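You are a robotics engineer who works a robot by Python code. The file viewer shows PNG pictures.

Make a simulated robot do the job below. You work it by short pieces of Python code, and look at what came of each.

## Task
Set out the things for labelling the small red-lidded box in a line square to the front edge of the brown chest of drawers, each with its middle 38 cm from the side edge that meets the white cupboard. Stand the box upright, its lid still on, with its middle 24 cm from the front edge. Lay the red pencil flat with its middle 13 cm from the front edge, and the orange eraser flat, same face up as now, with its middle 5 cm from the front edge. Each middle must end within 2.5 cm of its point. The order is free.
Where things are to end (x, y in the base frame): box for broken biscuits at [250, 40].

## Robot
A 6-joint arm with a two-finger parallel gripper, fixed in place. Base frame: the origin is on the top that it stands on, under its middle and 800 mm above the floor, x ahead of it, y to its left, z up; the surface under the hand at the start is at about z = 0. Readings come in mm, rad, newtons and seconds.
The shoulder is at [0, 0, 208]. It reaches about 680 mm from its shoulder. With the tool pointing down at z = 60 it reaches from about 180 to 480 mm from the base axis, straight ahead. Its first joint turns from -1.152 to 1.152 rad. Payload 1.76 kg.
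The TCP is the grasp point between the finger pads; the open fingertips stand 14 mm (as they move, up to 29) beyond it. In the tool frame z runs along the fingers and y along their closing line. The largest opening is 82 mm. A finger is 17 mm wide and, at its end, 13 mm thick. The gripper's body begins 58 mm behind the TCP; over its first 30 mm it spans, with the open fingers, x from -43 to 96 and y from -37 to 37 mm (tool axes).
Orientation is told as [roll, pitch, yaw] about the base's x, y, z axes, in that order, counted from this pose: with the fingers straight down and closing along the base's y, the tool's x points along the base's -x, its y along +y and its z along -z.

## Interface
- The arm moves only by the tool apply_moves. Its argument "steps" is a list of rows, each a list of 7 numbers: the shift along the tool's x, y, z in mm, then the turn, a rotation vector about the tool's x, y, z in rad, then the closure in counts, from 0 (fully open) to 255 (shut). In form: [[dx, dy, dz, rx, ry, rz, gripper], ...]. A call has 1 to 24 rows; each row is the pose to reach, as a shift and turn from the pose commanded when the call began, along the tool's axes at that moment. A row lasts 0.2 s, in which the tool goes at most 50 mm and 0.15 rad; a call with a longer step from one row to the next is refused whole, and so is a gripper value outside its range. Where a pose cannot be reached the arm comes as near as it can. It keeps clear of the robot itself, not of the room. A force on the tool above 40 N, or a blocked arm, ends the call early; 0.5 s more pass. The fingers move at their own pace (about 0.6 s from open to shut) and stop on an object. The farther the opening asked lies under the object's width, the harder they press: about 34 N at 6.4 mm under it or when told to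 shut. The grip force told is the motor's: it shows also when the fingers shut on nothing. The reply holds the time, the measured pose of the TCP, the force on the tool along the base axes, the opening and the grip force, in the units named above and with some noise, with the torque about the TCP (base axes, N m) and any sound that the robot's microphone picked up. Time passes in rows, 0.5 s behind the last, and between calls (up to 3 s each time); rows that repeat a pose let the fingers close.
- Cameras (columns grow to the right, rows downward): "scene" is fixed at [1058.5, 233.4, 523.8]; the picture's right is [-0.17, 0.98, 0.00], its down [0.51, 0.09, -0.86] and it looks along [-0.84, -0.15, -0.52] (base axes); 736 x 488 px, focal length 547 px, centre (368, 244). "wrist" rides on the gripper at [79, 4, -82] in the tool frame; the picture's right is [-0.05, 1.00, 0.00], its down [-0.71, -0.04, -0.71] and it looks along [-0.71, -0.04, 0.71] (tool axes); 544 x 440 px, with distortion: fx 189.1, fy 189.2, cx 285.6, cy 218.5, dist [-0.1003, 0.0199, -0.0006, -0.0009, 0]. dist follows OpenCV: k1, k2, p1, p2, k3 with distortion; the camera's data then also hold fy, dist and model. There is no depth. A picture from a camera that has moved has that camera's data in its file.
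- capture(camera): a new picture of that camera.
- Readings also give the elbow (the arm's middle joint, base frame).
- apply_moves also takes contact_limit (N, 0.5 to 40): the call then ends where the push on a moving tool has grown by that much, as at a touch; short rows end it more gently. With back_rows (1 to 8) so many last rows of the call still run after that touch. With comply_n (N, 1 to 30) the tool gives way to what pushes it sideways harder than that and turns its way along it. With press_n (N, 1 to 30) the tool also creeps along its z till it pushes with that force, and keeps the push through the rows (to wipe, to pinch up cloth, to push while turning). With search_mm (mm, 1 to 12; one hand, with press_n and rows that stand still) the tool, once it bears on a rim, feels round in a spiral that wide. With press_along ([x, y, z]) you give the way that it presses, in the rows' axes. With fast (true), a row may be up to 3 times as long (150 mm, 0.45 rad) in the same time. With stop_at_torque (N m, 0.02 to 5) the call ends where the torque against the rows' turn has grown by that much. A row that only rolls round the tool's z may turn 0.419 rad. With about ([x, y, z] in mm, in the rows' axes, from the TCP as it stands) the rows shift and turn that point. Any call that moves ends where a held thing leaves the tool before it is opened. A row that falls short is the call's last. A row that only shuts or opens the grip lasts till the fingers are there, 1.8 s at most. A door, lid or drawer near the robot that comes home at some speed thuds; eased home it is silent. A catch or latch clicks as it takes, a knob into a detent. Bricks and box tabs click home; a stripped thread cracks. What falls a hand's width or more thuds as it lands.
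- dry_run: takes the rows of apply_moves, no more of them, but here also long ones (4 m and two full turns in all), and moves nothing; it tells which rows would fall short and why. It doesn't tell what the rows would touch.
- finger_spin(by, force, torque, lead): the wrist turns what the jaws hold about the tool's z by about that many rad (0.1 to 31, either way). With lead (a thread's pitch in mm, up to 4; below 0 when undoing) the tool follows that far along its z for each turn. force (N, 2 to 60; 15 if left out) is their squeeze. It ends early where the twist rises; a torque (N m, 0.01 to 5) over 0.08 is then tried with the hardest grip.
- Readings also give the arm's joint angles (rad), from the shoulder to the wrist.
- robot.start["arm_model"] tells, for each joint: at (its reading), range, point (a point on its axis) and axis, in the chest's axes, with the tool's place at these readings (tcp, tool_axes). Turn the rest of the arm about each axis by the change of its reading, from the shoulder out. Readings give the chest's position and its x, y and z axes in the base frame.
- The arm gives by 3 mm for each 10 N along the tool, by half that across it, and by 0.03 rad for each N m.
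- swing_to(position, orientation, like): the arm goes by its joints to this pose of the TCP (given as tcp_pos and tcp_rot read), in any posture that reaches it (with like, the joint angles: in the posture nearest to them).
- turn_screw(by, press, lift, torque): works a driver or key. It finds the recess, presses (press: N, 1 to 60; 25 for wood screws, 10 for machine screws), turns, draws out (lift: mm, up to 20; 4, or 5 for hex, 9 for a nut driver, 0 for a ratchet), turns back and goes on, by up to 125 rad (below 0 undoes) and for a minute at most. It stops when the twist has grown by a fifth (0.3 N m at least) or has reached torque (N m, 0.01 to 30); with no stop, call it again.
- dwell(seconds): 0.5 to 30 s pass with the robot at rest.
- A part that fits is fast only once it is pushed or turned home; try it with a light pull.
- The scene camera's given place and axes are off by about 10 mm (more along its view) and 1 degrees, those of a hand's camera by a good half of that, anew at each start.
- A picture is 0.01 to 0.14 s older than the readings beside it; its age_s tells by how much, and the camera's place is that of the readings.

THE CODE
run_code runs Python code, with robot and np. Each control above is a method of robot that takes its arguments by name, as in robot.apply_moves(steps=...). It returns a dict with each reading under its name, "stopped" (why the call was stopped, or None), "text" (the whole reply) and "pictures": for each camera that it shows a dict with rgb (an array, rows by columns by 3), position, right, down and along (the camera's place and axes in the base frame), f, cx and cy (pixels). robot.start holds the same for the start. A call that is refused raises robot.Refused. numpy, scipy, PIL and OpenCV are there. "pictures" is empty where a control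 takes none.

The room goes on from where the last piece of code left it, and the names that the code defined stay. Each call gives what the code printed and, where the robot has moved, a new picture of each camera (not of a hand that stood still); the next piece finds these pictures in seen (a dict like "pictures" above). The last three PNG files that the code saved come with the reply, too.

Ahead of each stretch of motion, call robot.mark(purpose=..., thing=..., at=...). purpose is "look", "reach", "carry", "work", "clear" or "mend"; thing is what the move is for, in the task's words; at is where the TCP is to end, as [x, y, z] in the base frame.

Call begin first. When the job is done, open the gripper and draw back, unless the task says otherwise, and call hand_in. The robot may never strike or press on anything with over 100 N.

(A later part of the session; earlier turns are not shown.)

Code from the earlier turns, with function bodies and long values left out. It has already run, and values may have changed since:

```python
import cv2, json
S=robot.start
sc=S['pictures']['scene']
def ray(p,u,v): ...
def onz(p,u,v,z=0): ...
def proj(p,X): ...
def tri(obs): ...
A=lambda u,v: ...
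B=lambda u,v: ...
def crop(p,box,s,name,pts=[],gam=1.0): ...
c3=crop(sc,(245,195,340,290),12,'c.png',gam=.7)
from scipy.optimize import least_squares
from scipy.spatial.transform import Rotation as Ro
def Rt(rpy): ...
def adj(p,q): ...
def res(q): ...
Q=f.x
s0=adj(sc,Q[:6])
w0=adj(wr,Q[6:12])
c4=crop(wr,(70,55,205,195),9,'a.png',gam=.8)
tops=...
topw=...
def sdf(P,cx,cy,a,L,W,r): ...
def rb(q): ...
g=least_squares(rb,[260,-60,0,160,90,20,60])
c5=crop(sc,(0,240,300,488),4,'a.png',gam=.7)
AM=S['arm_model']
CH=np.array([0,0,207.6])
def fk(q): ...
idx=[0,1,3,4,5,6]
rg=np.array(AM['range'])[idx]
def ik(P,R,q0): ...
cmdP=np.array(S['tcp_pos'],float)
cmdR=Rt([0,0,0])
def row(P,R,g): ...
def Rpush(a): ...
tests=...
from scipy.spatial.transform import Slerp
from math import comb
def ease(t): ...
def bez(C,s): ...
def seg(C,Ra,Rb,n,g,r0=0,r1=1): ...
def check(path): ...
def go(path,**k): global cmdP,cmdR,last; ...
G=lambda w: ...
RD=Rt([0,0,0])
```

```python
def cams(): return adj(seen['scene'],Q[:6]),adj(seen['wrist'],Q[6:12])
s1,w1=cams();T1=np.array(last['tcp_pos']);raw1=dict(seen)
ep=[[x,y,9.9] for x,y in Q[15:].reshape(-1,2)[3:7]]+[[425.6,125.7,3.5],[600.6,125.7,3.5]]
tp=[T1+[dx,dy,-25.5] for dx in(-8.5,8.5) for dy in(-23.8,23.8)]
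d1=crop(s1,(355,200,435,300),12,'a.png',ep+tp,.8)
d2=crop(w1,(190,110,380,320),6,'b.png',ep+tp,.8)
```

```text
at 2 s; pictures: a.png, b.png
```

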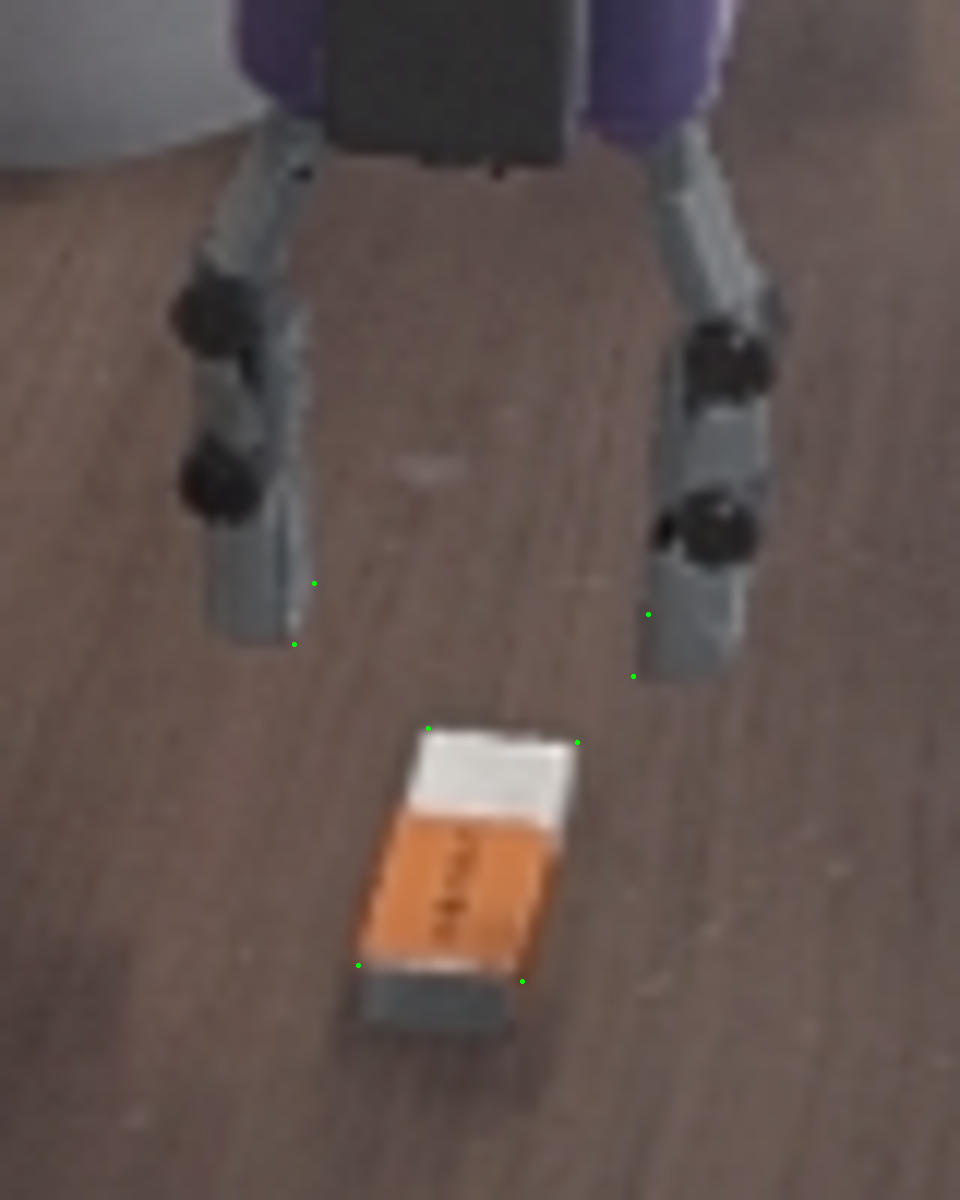

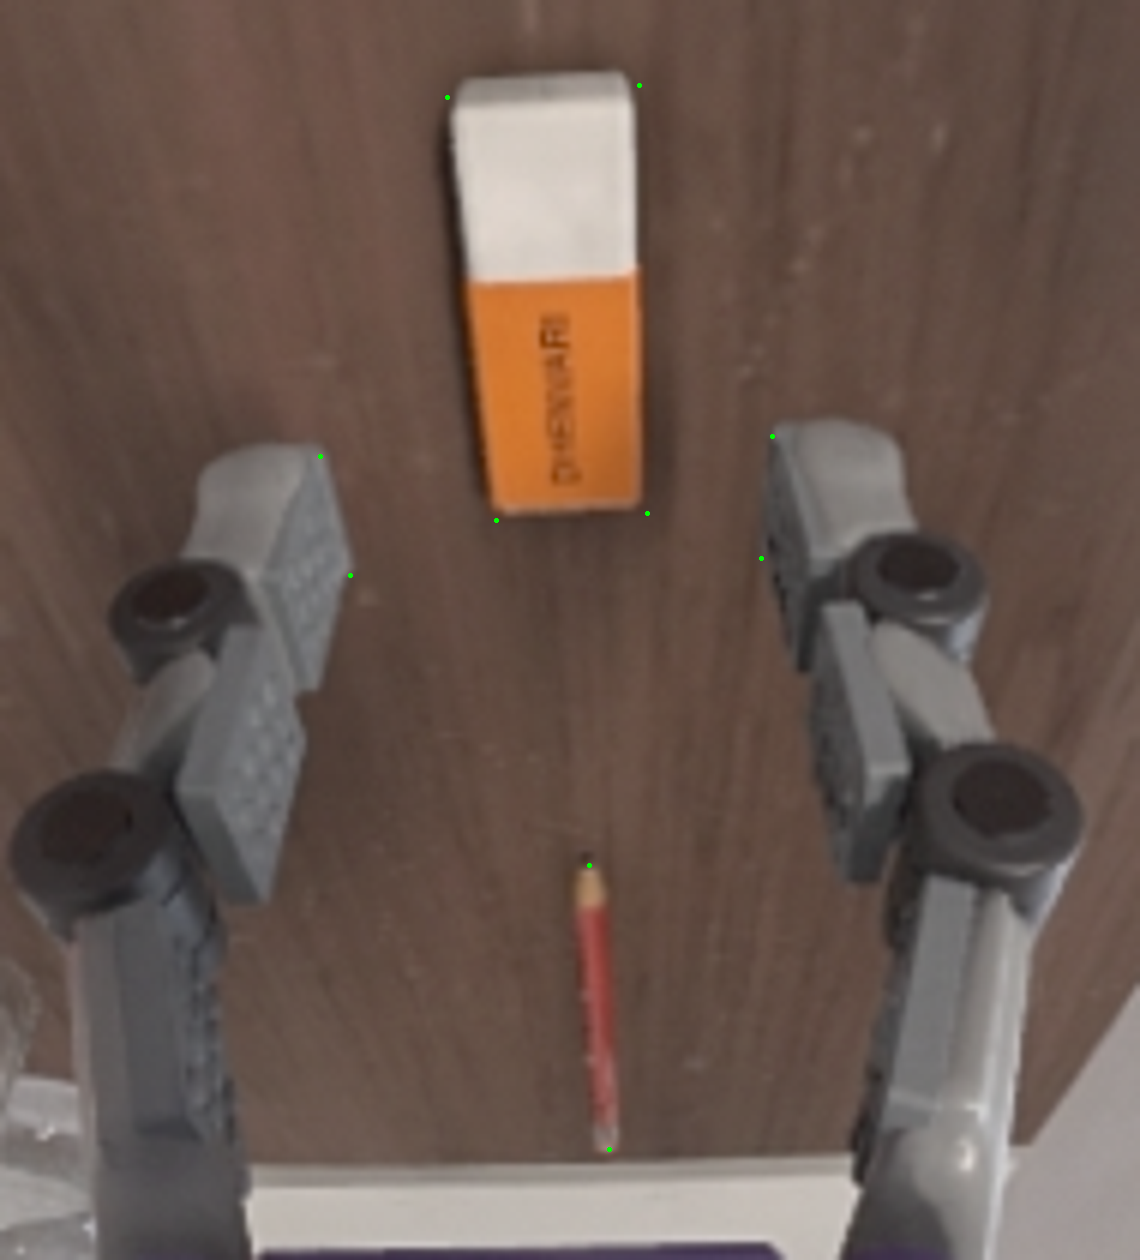

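```python
P=np.array([288.5,127.4,31.0])
go(seg([cmdP,P],RD,RD,4,G(48))+[(P,RD,G(15))])
```

```text
clock: 4.9
tcp_pos: [288.2, 127.4, 31.7]
tcp_rot: [0.0, 0.0, -0.001]
wrist_force: [0.2, -0.2, 0.1]
moment: [-0.01, 0.02, -0.01]
width: 21.9
grasp_force: 32.8
joint angles: [-0.415, 0.504, 0.0, 1.92, 0.0, 0.717, 0.417]
elbow: [123.8, 55.8, 399.1]
joints allow a turn about the tool's z of: [2.443, -3.316]
chest position: [-0.3, 0.7, 207.3]
chest axes: [[1.0, 0.0, 0.0], [0.0, 1.0, 0.0], [0.0, 0.0, 1.0]]
at 5 s; pictures: scene, wrist
```

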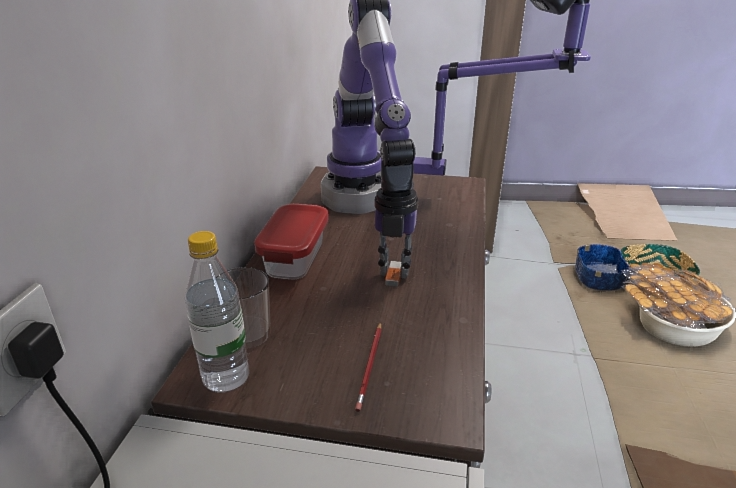

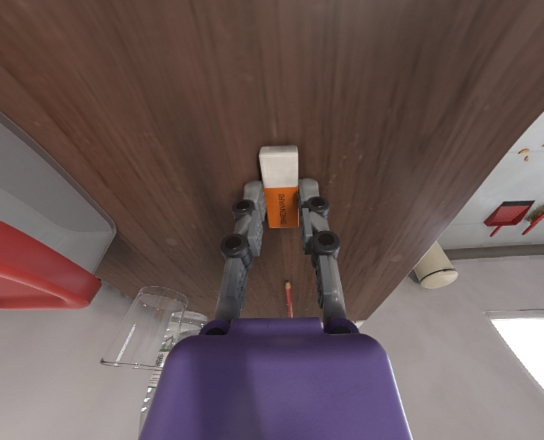

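```python
s2,w2=cams()
robot.mark(purpose='carry',thing='orange eraser',at=[250,230,31])
P=np.array([250,230,31.0])
go(seg([cmdP,cmdP+[0,0,55],P+[0,0,55],P],RD,RD,11,G(15)))
```

```text
clock: 7.4
tcp_pos: [250.3, 229.9, 31.6]
tcp_rot: [0.0, 0.0, -0.001]
wrist_force: [0.8, 1.1, 0.2]
moment: [0.0, 0.04, 0.02]
width: 21.9
grasp_force: 33.3
joint angles: [-0.744, 0.585, 0.0, 1.78, 0.0, 0.777, 0.744]
elbow: [109.7, 99.5, 385.2]
joints allow a turn about the tool's z of: [2.269, -3.665]
chest position: [-0.3, 0.7, 207.3]
chest axes: [[1.0, 0.0, 0.0], [0.0, 1.0, 0.0], [0.0, 0.0, 1.0]]
at 7 s; pictures: scene, wrist
```

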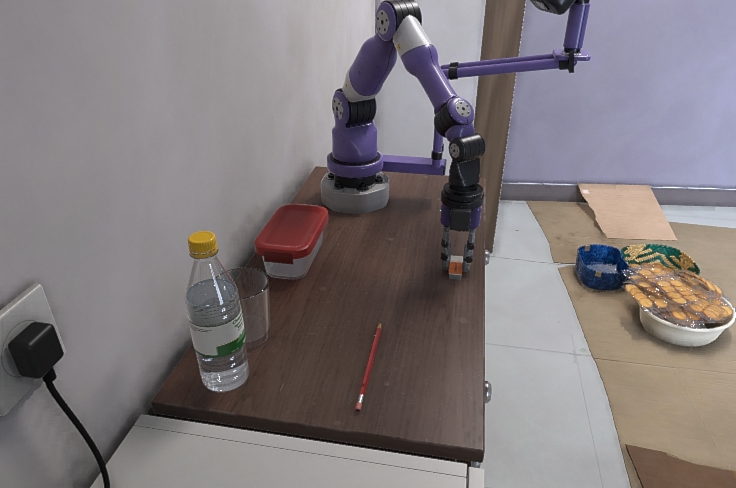

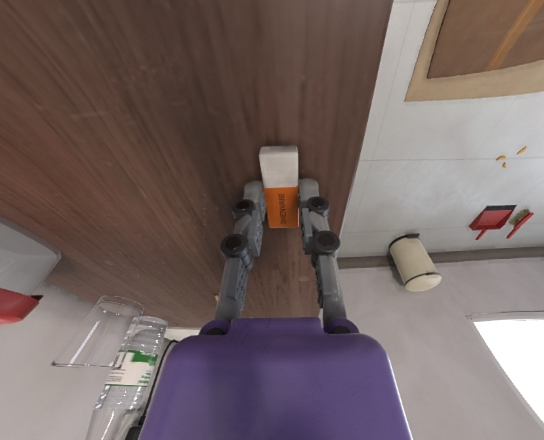

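```python
s3,w3=cams()
e=[onz(w3,*a) for a in [(393,2),(371,100),(346,205)]];print(e)
assert all(abs(x[1]-280)<8 for x in e)
RP=Rt([0,-np.radians(10),0])
PG=np.array([492,125.7,2.4])-28.7*RP[:,2];PU=PG+[-4,0,30]
for p in (PG,PU): q,e=ik(p,RP,last['joint angles']);print(p,np.round(q,2).tolist(),e)
robot.mark(purpose='clear',thing='orange eraser',at=[250,230,31])
go([(cmdP,RD,G(38))])
path=seg([cmdP,cmdP+[0,0,70],cmdP+[30,-10,70],PU+[-30,0,35],PU],RD,RP,14,G(38),.1,.95)
t=check(path);print(t)
if 'every row' in t:
    robot.mark(purpose='reach',thing='red pencil',at=[float(x) for x in PG])
    go(path)
```

```text
[array([162.2, 279.6,   0. ]), array([197.5, 279.1,   0. ]), array([269.2, 278.1,   0. ])]
[487.  125.7  30.7] [-0.28, 1.2, 0.0, 0.65, 0.11, 1.12, 0.18] 2.6439655443526984e-13
[483.  125.7  60.7] [-0.29, 1.12, 0.0, 0.68, 0.13, 1.17, 0.17] 2.027888025069006e-13
clock: 8.1
tcp_pos: [250.1, 229.4, 31.5]
tcp_rot: [0.0, 0.0, -0.001]
wrist_force: [0.1, 0.1, -0.5]
mean force: [0.14, -0.11, 0.11]
moment: [0.01, -0.05, -0.02]
width: 37.8
grasp_force: 0.0
joint angles: [-0.744, 0.583, 0.0, 1.782, 0.0, 0.777, 0.744]
elbow: [109.7, 99.5, 385.2]
joints allow a turn about the tool's z of: [2.269, -3.665]
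chest position: [-0.3, 0.7, 207.3]
chest axes: [[1.0, 0.0, 0.0], [0.0, 1.0, 0.0], [0.0, 0.0, 1.0]]
14 rows; max step 41.8 0.022
every row is in reach
clock: 11.2
tcp_pos: [482.2, 126.2, 60.2]
tcp_rot: [0.002, -0.172, 0.0]
wrist_force: [0.7, -0.9, 0.1]
moment: [0.01, -0.01, -0.01]
width: 37.8
grasp_force: 0.1
joint angles: [-0.286, 1.121, 0.0, 0.684, 0.119, 1.169, 0.171]
elbow: [208.7, 60.9, 284.4]
joints allow a turn about the tool's z of: [2.793, -3.142]
chest position: [-0.3, 0.7, 207.3]
chest axes: [[1.0, 0.0, 0.0], [0.0, 1.0, 0.0], [0.0, 0.0, 1.0]]
at 11 s; pictures: scene, wrist
```

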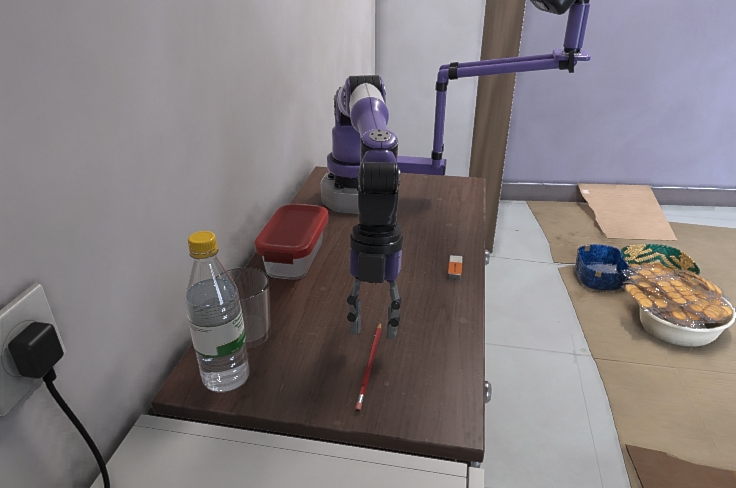

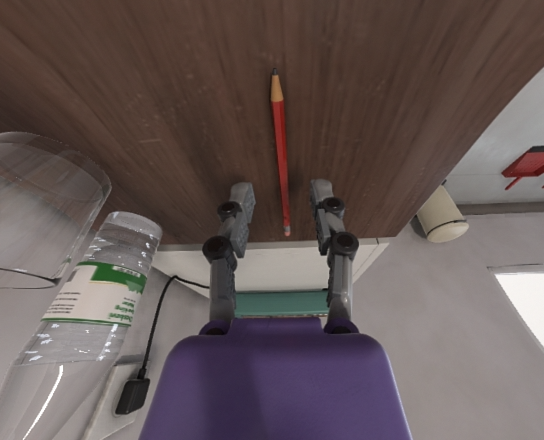

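```python
s4,w4=cams();T4=np.array(last['tcp_pos']);R4=Rt(last['tcp_rot'])
print(onz(w4,275,68,3.5),onz(w4,287,235,3.5),onz(w4,281,150,3.5),'edge',onz(w4,290,240),onz(w4,180,244))
tp=[T4+R4@[dx,dy,27.5] for dx in(-8.5,8.5) for dy in(-18.9,18.9)]
crop(s4,(335,280,415,420),9,'a.png',tp,.8)
e2=crop(w4,(60,230,240,440),5,'b.png',[onz(s0,*c5(u,v),z) for (u,v) in [(155,175),(258,447)] for z in range(0,300,20)],.8)
for (u,v) in [(155,175),(258,447)]: print([onz(s0,*c5(u,v),z) for z in range(100,300,20)])
```

```text
[425.7 127.1   3.5] [601.8 126.2   3.5] [476.7 126.9   3.5] edge [622.4 129.5   0. ] [625.2 -28.8   0. ]
[array([ 544.8, -328.6,  100. ]), array([ 569.6, -302.4,  120. ]), array([ 594.4, -276.3,  140. ]), array([ 619.2, -250.1,  160. ]), array([ 644. , -223.9,  180. ]), array([ 668.8, -197.8,  200. ]), array([ 693.6, -171.6,  220. ]), array([ 718.4, -145.4,  240. ]), array([ 743.2, -119.3,  260. ]), array([768. , -93.1, 280. ])]
[array([ 661.8, -204.3,  100. ]), array([ 681.1, -184. ,  120. ]), array([ 700.4, -163.7,  140. ]), array([ 719.7, -143.4,  160. ]), array([ 739. , -123.1,  180. ]), array([ 758.2, -102.8,  200. ]), array([777.5, -82.5, 220. ]), array([796.8, -62.2, 240. ]), array([816.1, -41.9, 260. ]), array([835.4, -21.6, 280. ])]
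at 11 s; pictures: a.png, b.png
```

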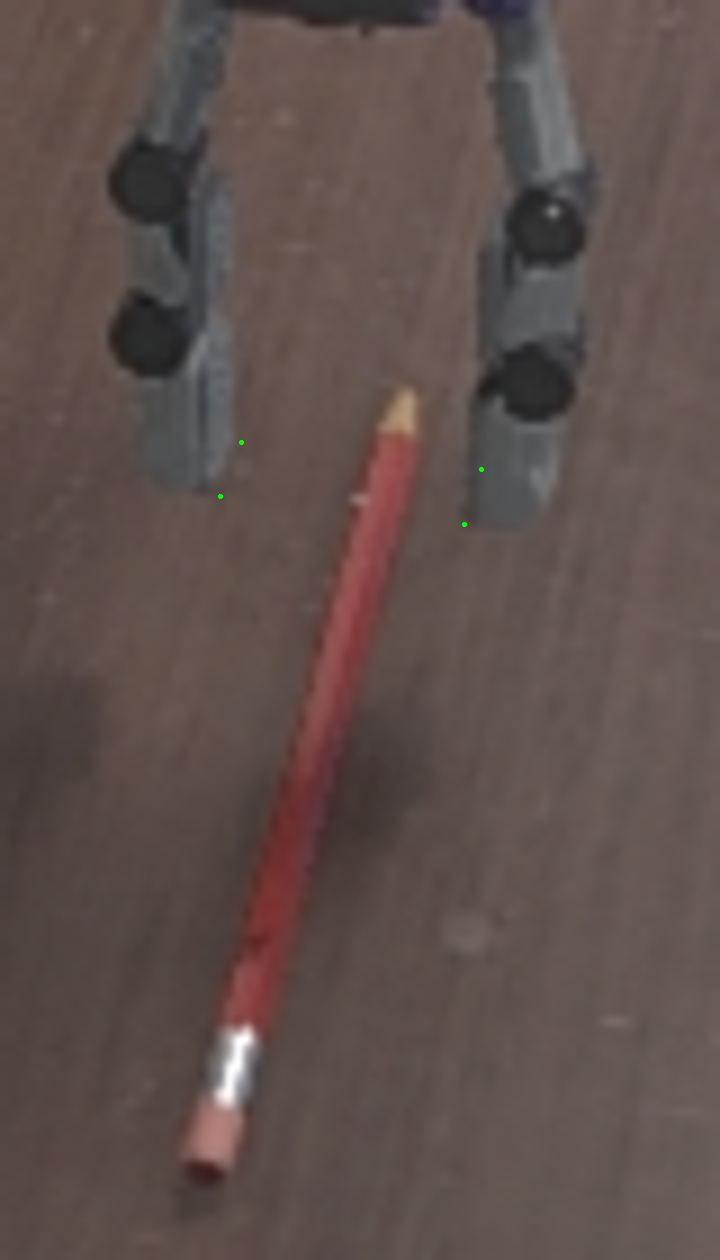

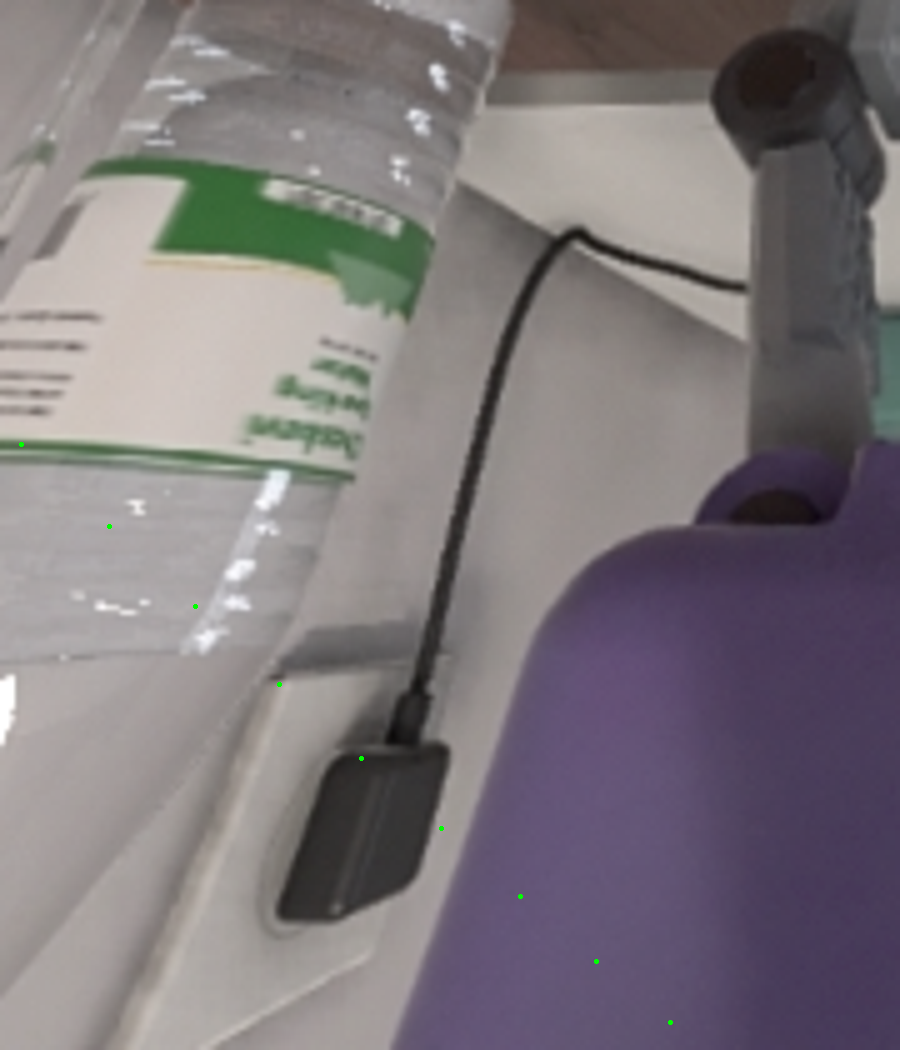

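```python
PG=np.array([488,126.4,30.7])
go(seg([cmdP,PG],RP,RP,4,G(26))+[(PG,RP,G(1.5))])
```

```text
clock: 13.2
tcp_pos: [489.4, 125.6, 30.8]
tcp_rot: [0.002, -0.172, 0.0]
wrist_force: [0.4, -0.1, 0.3]
moment: [0.01, 0.02, -0.02]
width: 7.6
grasp_force: 30.7
joint angles: [-0.281, 1.218, 0.0, 0.62, 0.108, 1.136, 0.178]
elbow: [215.7, 62.5, 263.7]
joints allow a turn about the tool's z of: [2.793, -3.142]
chest position: [-0.3, 0.7, 207.3]
chest axes: [[1.0, 0.0, 0.0], [0.0, 1.0, 0.0], [0.0, 0.0, 1.0]]
at 13 s; pictures: scene, wrist
```

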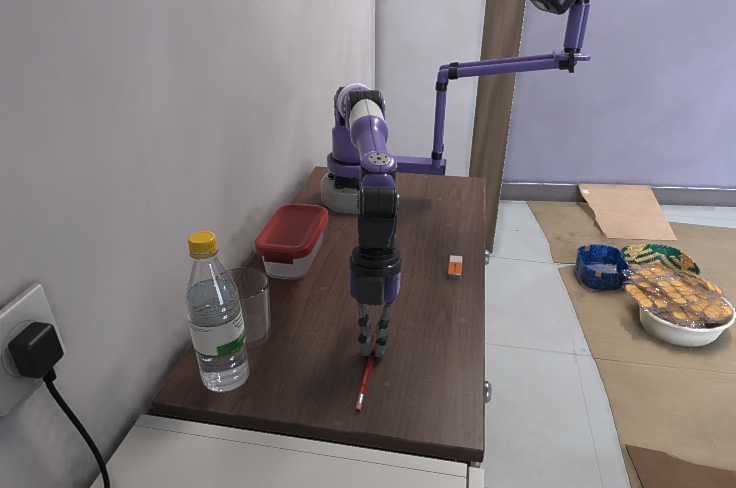

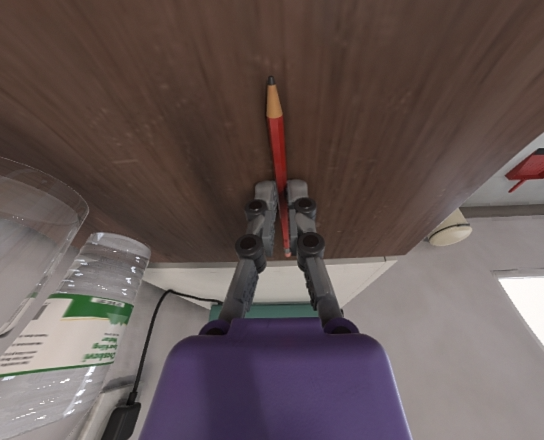

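```python
P=np.array([226.4,150,30.6])
path=seg([cmdP,cmdP+[-5,0,55],P+[0,0,55],P+[0,0,25],P],RP,RP,16,G(1.5))
t=check(path);print(t)
if 'every row' in t:
    robot.mark(purpose='carry',thing='red pencil',at=[float(x) for x in P])
    go(path)
```

```text
16 rows; max step 41.5 0
every row is in reach
clock: 16.8
tcp_pos: [227.2, 149.1, 32.4]
tcp_rot: [0.002, -0.172, 0.0]
wrist_force: [0.8, 0.3, -0.2]
moment: [0.0, 0.01, -0.03]
width: 7.6
grasp_force: 30.1
joint angles: [-0.684, 0.298, 0.0, 2.285, 0.117, 0.421, 0.628]
elbow: [71.0, 59.7, 422.7]
joints allow a turn about the tool's z of: [2.269, -3.491]
chest position: [-0.3, 0.7, 207.3]
chest axes: [[1.0, 0.0, 0.0], [0.0, 1.0, 0.0], [0.0, 0.0, 1.0]]
at 17 s; pictures: scene, wrist
```

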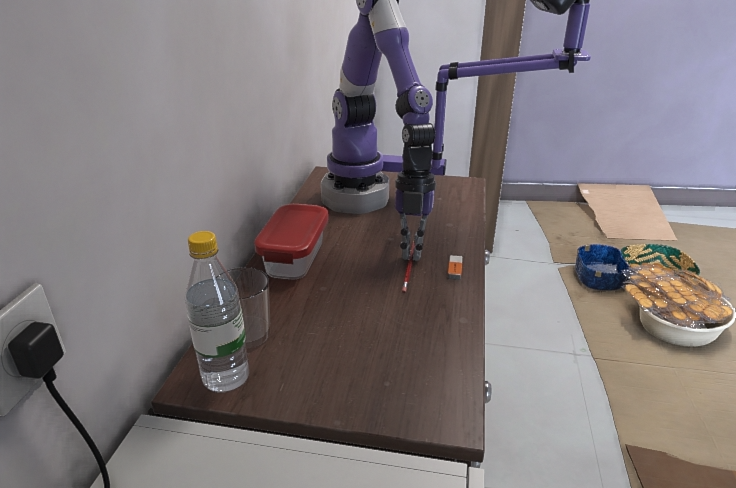

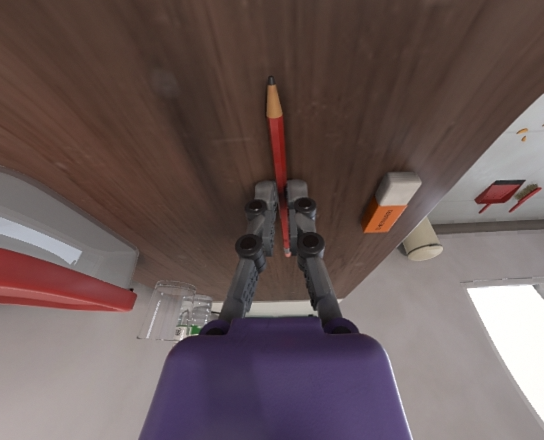

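```python
P=cmdP+[0,0,-1.6]
go([(P,RP,G(1.5))])
robot.mark(purpose='clear',thing='red pencil',at=[float(x) for x in P])
go([(P,RP,G(30))])
RB=Rpush(20);EXT=23.
PH=np.array([262.3,-120,84])-EXT*RB[:,2]
path=seg([cmdP,cmdP+[0,0,110],[240,110,150],PH+[0,10,45],PH],RP,RB,20,G(60),.06,1)
def handpts(P,R,w=60):
    f=np.array([[x,y,z] for x in(-10,10) for y in(-w/2-13,-w/2,w/2,w/2+13) for z in (EXT,0,-30)])
    b=np.array([[x,y,z] for x in(-43,0,50,96) for y in(-40,0,40) for z in(-58,-100)])
    return P+f@R.T,P+b@R.T
q=last['joint angles']
for p,r,g_ in path:
    f_,b_=handpts(p,r);q,e=ik(p,r,q)
    print(p,'fz',round(f_[:,2].min()),'fy',round(f_[:,1].min()),'bz',round(b_[:,2].min()),'by',round(b_[:,1].min()),np.round(q,2).tolist(),round(e,1))
print(check(path))
```

```text
clock: 17.2
tcp_pos: [227.4, 149.2, 32.1]
tcp_rot: [0.002, -0.172, 0.0]
wrist_force: [1.8, -0.1, 3.0]
moment: [-0.02, 0.04, 0.01]
width: 7.6
grasp_force: 30.4
joint angles: [-0.684, 0.3, 0.0, 2.285, 0.117, 0.419, 0.628]
elbow: [71.0, 59.7, 422.7]
joints allow a turn about the tool's z of: [2.269, -3.491]
chest position: [-0.3, 0.7, 207.3]
chest axes: [[1.0, 0.0, 0.0], [0.0, 1.0, 0.0], [0.0, 0.0, 1.0]]
clock: 18.0
tcp_pos: [226.1, 150.5, 30.3]
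tcp_rot: [0.002, -0.172, 0.0]
wrist_force: [0.3, -0.2, 0.0]
mean force: [-0.12, -0.08, 1.39]
moment: [0.01, 0.0, -0.04]
width: 29.5
grasp_force: 0.1
joint angles: [-0.684, 0.305, 0.0, 2.285, 0.117, 0.415, 0.628]
elbow: [74.3, 60.5, 419.7]
joints allow a turn about the tool's z of: [2.269, -3.491]
chest position: [-0.3, 0.7, 207.3]
chest axes: [[1.0, 0.0, 0.0], [0.0, 1.0, 0.0], [0.0, 0.0, 1.0]]
[226.4 150.   32.2] fz 8 fy 107 bz 73 by 110 [-0.69, 0.29, 0.0, 2.29, 0.12, 0.43, 0.63] 0.0
[226.5 149.8  40.9] fz 16 fy 107 bz 81 by 110 [-0.69, 0.26, 0.0, 2.28, 0.12, 0.46, 0.62] 0.0
[226.7 149.   53.6] fz 29 fy 106 bz 94 by 109 [-0.68, 0.21, 0.0, 2.28, 0.13, 0.52, 0.62] 0.0
[227.3 146.9  68.7] fz 44 fy 103 bz 108 by 105 [-0.7, 0.16, 0.0, 2.26, 0.16, 0.59, 0.67] 0.0
[228.3 142.4  84.5] fz 60 fy 97 bz 123 by 99 [-0.7, 0.11, 0.0, 2.24, 0.19, 0.66, 0.74] 0.0
[230.  134.6  99.6] fz 74 fy 89 bz 137 by 89 [-0.7, 0.07, 0.0, 2.22, 0.24, 0.73, 0.79] 0.0
[232.3 122.3 113. ] fz 87 fy 76 bz 148 by 76 [-0.69, 0.03, 0.0, 2.21, 0.28, 0.8, 0.84] 0.0
[235.3 105.  123.8] fz 98 fy 59 bz 158 by 58 [-0.65, -0.01, 0.0, 2.2, 0.33, 0.85, 0.87] 0.0
[238.8  82.5 131.9] fz 106 fy 38 bz 164 by 36 [-0.59, -0.04, 0.0, 2.21, 0.38, 0.88, 0.89] 0.0
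[242.7  55.6 137.1] fz 111 fy 13 bz 167 by 10 [-0.51, -0.06, 0.0, 2.21, 0.41, 0.9, 0.9] 0.0
[246.8  25.6 139.5] fz 113 fy -15 bz 168 by -19 [-0.4, -0.07, 0.0, 2.22, 0.44, 0.9, 0.9] 0.0
[250.7  -5.3 139.3] fz 113 fy -43 bz 167 by -47 [-0.29, -0.06, 0.0, 2.21, 0.46, 0.88, 0.9] 0.0
[254.3 -34.9 137. ] fz 111 fy -69 bz 163 by -73 [-0.18, -0.04, 0.0, 2.2, 0.46, 0.86, 0.9] 0.0
[257.3 -60.9 132.9] fz 107 fy -92 bz 158 by -96 [-0.08, 0.0, 0.0, 2.18, 0.47, 0.84, 0.92] 0.0
[259.5 -81.7 127.5] fz 102 fy -109 bz 151 by -113 [-0.01, 0.05, 0.0, 2.16, 0.47, 0.81, 0.95] 0.0
[261.  -96.5 121.5] fz 96 fy -121 bz 144 by -125 [0.04, 0.09, 0.0, 2.14, 0.48, 0.79, 0.99] 0.0
[ 261.8 -105.6  115.6] fz 90 fy -127 bz 138 by -131 [0.07, 0.13, 0.0, 2.12, 0.48, 0.78, 1.04] 0.0
[ 262.2 -110.1  110.4] fz 85 fy -129 bz 132 by -133 [0.08, 0.16, 0.0, 2.11, 0.49, 0.77, 1.09] 0.0
[ 262.3 -111.8  106.9] fz 82 fy -130 bz 129 by -133 [0.08, 0.17, 0.0, 2.11, 0.49, 0.76, 1.12] 0.0
[ 262.3 -112.1  105.6] fz 81 fy -129 bz 127 by -133 [0.08, 0.18, 0.0, 2.11, 0.49, 0.76, 1.13] 0.0
20 rows; max step 31.2 0.126
every row is in reach
at 18 s; pictures: scene, wrist
```

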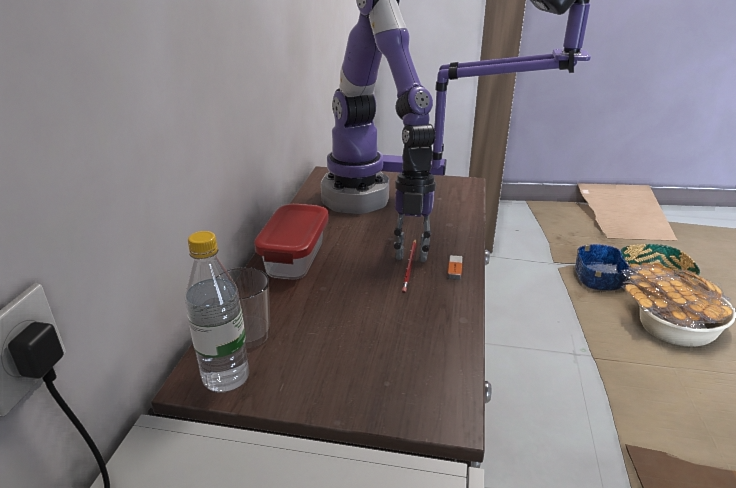

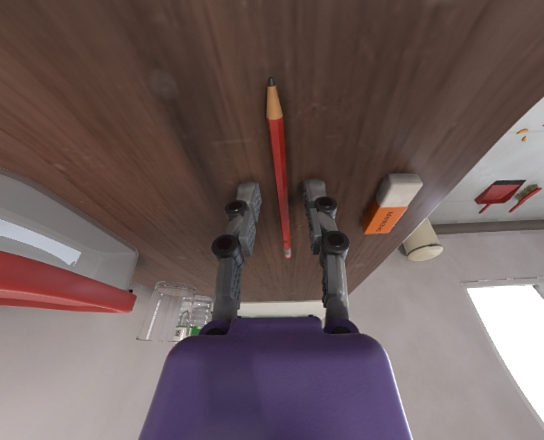

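```python
robot.mark(purpose='reach',thing='small red-lidded box',at=[262,-113,73])
go(path)
s5,w5=cams()
def outline(cx,cy,a=0,L=169.7,W=95,r=28.8,z=66.7):
    o=[]
    for k,(sx,sy) in enumerate([(1,1),(-1,1),(-1,-1),(1,-1)]):
        for t in np.linspace(0,np.pi/2,5)+k*np.pi/2: o.append([sx*(L/2-r)+r*np.cos(t),sy*(W/2-r)+r*np.sin(t)])
    o+=[[x,y] for x in(-30,0,30) for y in(-W/2,W/2)]
    c,s=np.cos(a),np.sin(a);return [[cx+c*x-s*y,cy+s*x+c*y,z] for x,y in o]
crop(w5,(0,0,544,440),2,'a.png',outline(262.3,-56.5))
crop(s5,(220,60,400,300),5,'b.png',outline(262.3,-56.5),.8)
```

```text
clock: 22.3
tcp_pos: [262.3, -112.4, 105.8]
tcp_rot: [-0.001, -0.347, -1.57]
wrist_force: [-0.7, 1.0, -0.3]
moment: [-0.02, -0.02, 0.01]
width: 60.3
grasp_force: 0.0
joint angles: [0.084, 0.18, 0.0, 2.11, 0.487, 0.761, 1.131]
elbow: [66.1, -7.1, 432.8]
joints allow a turn about the tool's z of: [1.745, -4.014]
chest position: [-0.3, 0.7, 207.3]
chest axes: [[1.0, 0.0, 0.0], [0.0, 1.0, 0.0], [0.0, 0.0, 1.0]]
at 22 s; pictures: scene, wrist, a.png, b.png
```

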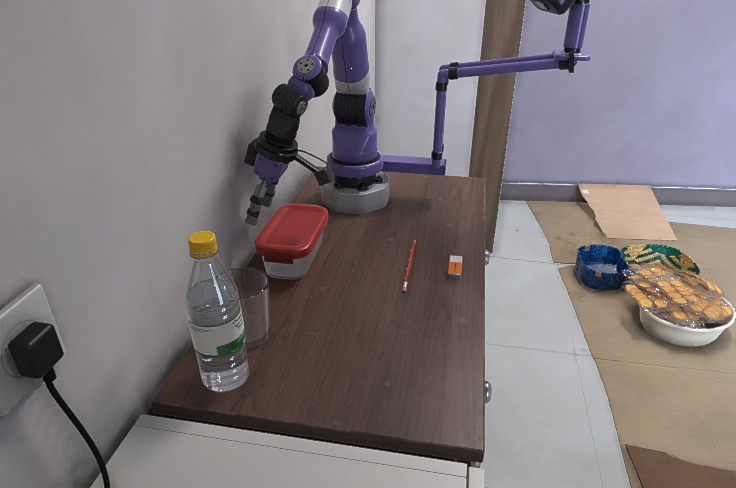

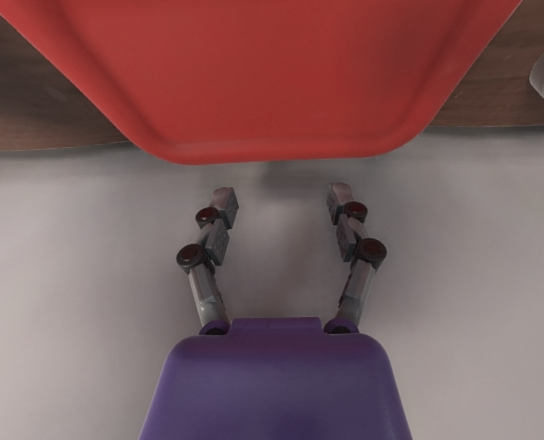

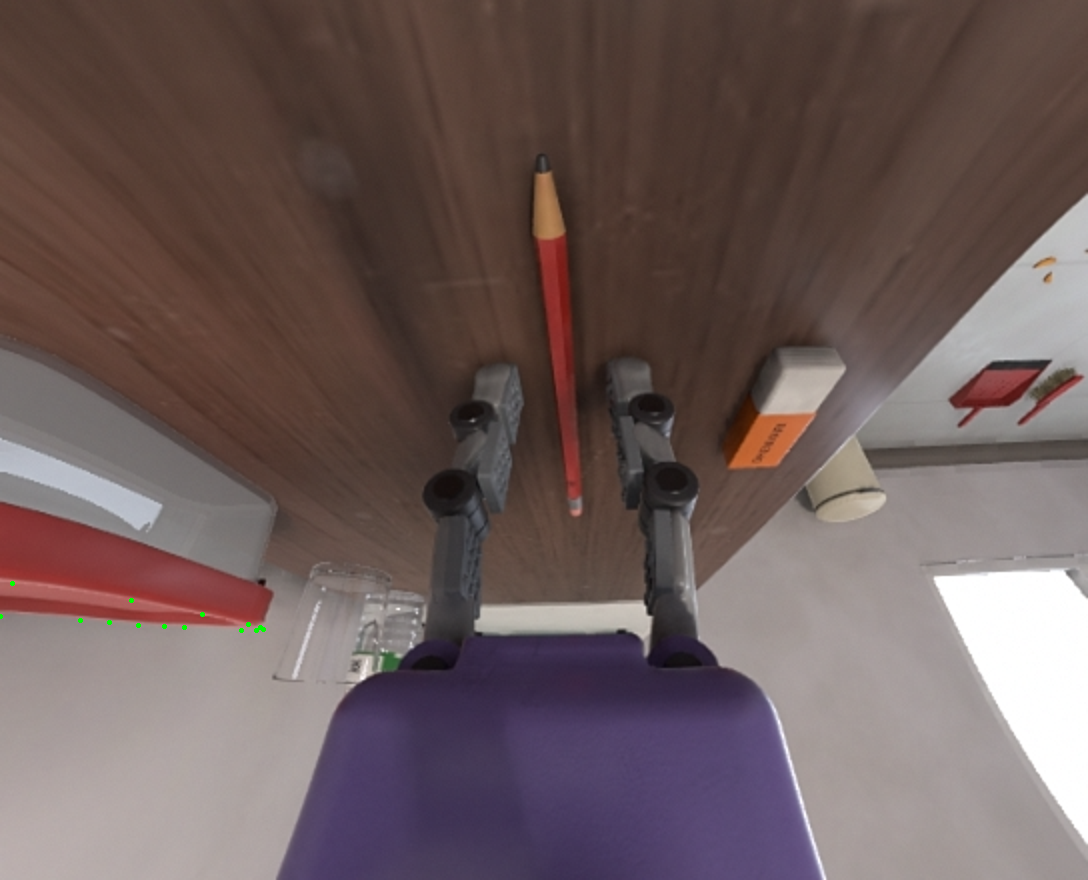

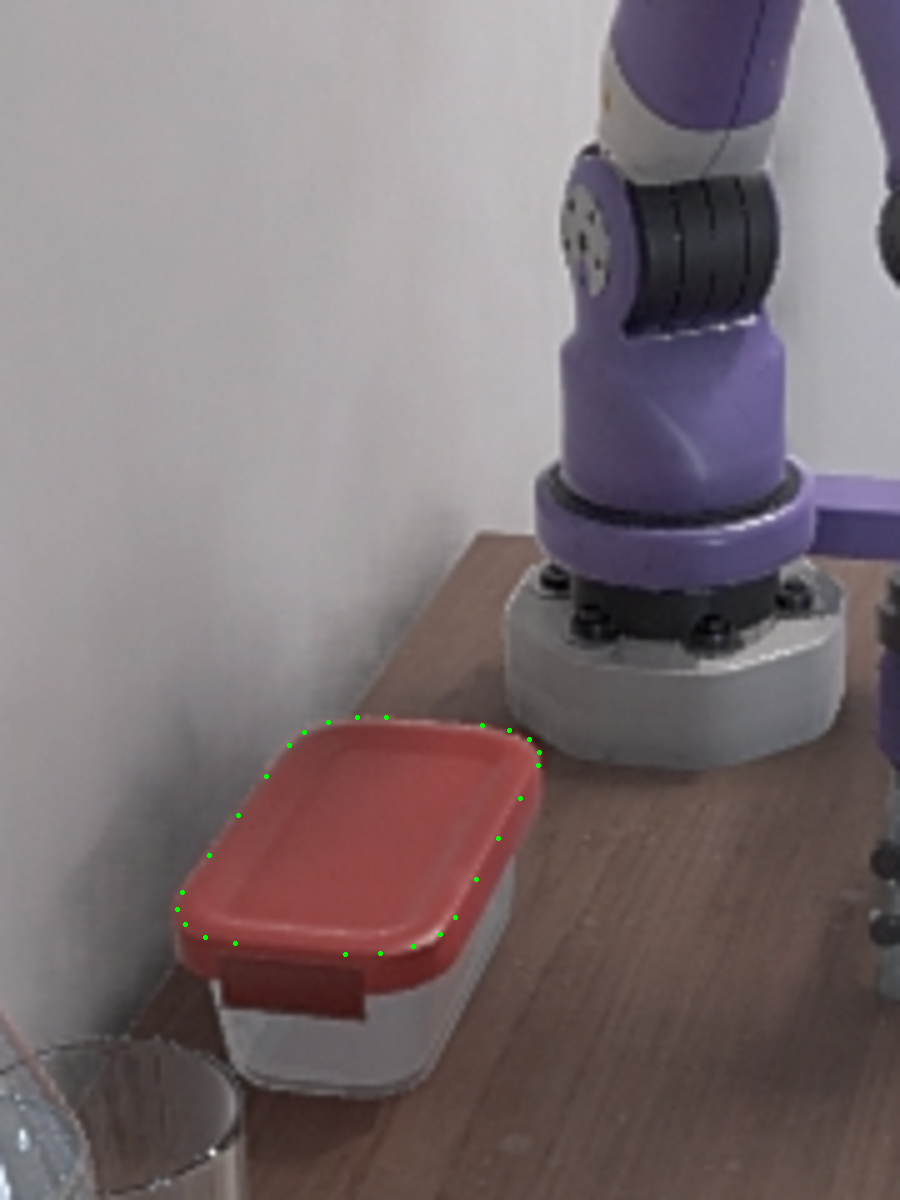

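```python
s6,w6=cams()
crop(w6,(0,0,544,440),2,'a.png',outline(262.3,-56.5))
crop(s6,(230,110,350,290),7,'b.png',[cmdP+RB@np.array(x) for x in [(96,0,-58),(79,4,-82),(8.5,36,23),(-8.5,36,23),(-43,0,-58)]],.7)
print([onz(w6,*a,65) for a in [(200,164),(280,160),(360,157)]])
```

```text
[array([ 207.2, -109.6,   65. ]), array([ 260.7, -110.2,   65. ]), array([ 312.7, -109.7,   65. ])]
at 22 s; pictures: a.png, b.png
```

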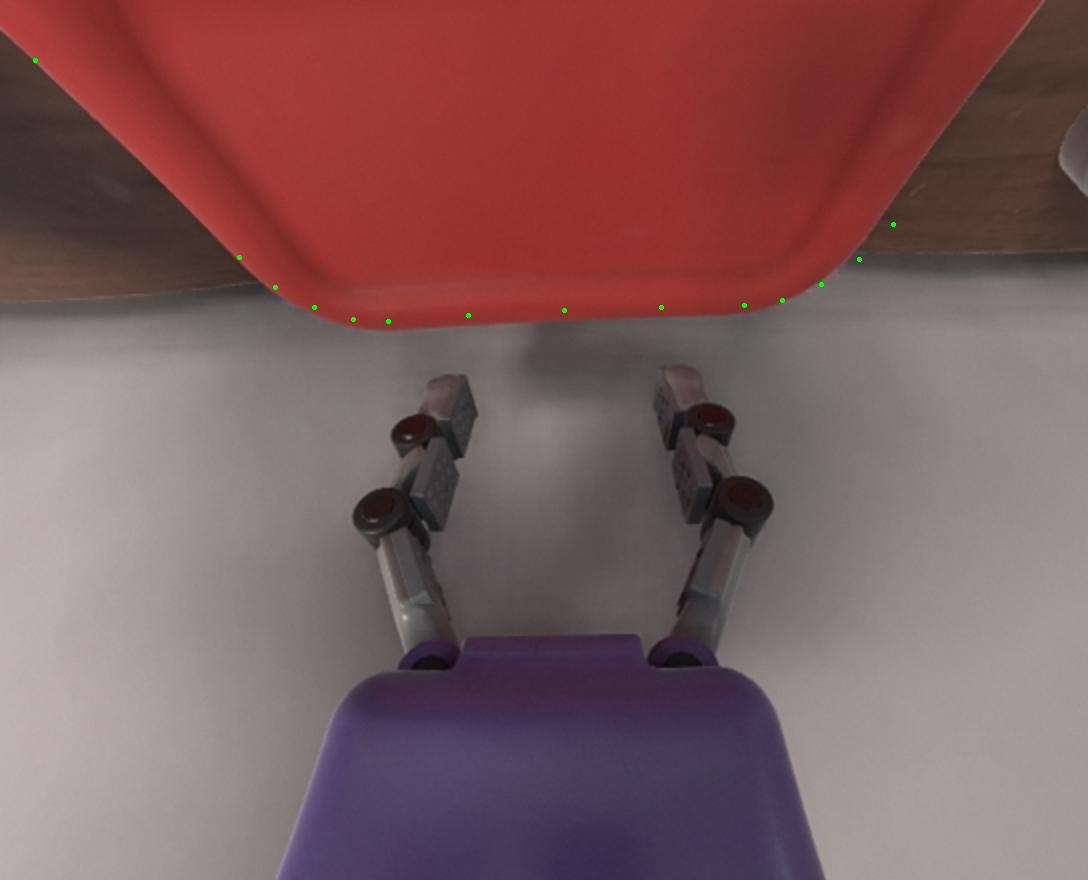

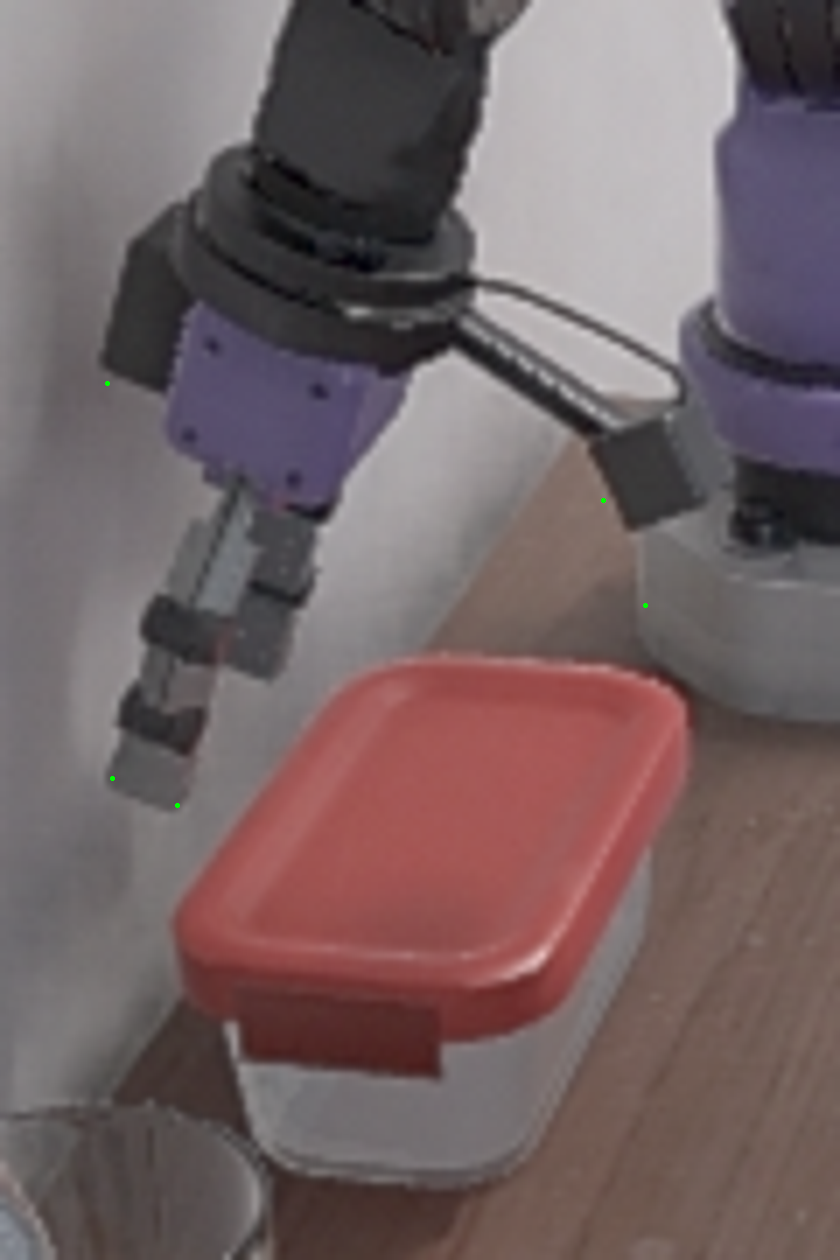

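```python
tcpB=lambda x,y,z:np.array([x,y,z],float)-EXT*RB[:,2]
r=go(seg([cmdP,tcpB(261,-127,72),tcpB(261,-126,52)],RB,RB,5,G(60)))
if not r['stopped'] and np.linalg.norm(r['wrist_force'])<4:
    robot.mark(purpose='work',thing='small red-lidded box',at=[float(x) for x in tcpB(250,-22,52)])
    a,b=cmdP.copy(),tcpB(255.5,-72,52)
    go([(a+(b-a)*i/11,RB,G(60)) for i in range(1,12)],contact_limit=10)
```

```text
clock: 23.8
tcp_pos: [260.3, -117.9, 72.4]
tcp_rot: [0.0, -0.346, -1.567]
wrist_force: [-0.5, -0.6, 0.6]
moment: [0.03, 0.01, 0.0]
width: 60.3
grasp_force: 0.1
joint angles: [0.115, 0.265, 0.0, 2.154, 0.433, 0.634, 1.178]
elbow: [83.5, -9.8, 424.0]
joints allow a turn about the tool's z of: [1.745, -4.189]
chest position: [-0.3, 0.7, 207.3]
chest axes: [[1.0, 0.0, 0.0], [0.0, 1.0, 0.0], [0.0, 0.0, 1.0]]
clock: 26.3
tcp_pos: [256.0, -62.8, 74.5]
tcp_rot: [0.001, -0.349, -1.567]
wrist_force: [0.5, -0.7, 0.1]
moment: [0.01, 0.0, 0.01]
width: 60.3
grasp_force: 0.7
joint angles: [-0.098, 0.229, 0.0, 2.206, 0.456, 0.688, 1.37]
elbow: [75.0, 6.5, 428.6]
joints allow a turn about the tool's z of: [1.571, -4.363]
chest position: [-0.3, 0.7, 207.3]
chest axes: [[1.0, 0.0, 0.0], [0.0, 1.0, 0.0], [0.0, 0.0, 1.0]]
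at 26 s; pictures: scene, wrist
```

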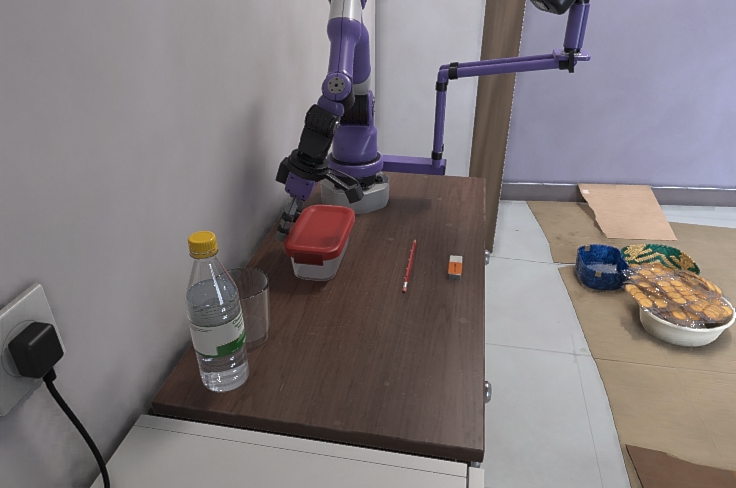

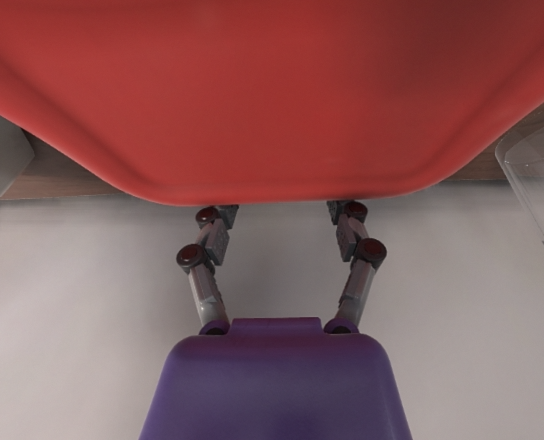

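```python
s7,w7=cams()
def lidc(p):
    im=p['rgb'].astype(float);m=((im[...,0]>1.9*im[...,1])&(im[...,0]>55)).astype(np.uint8);m[:195]=0;m[290:]=0;m[:,400:]=0
    n,l,st,ce=cv2.connectedComponentsWithStats(m);k=1+np.argmax(st[1:,4])
    h=cv2.convexHull(np.argwhere(l==k)[:,::-1].astype(np.int32).copy());M=cv2.moments(h);return onz(p,M['m10']/M['m00'],M['m01']/M['m00'],59)
d=lidc(s7)-lidc(s0);bc=np.array([261.5,-56.7])+d[:2];print(lidc(s0),lidc(s6),d,bc)
crop(s7,(255,170,385,295),8,'a.png',outline(*bc),.8)
crop(w7,(0,0,544,440),2,'b.png',outline(*bc))
```

```text
[270.2 -56.4  59. ] [270.9 -56.2  59. ] [-2.9 48.2  0. ] [258.6  -8.5]
at 26 s; pictures: a.png, b.png
```

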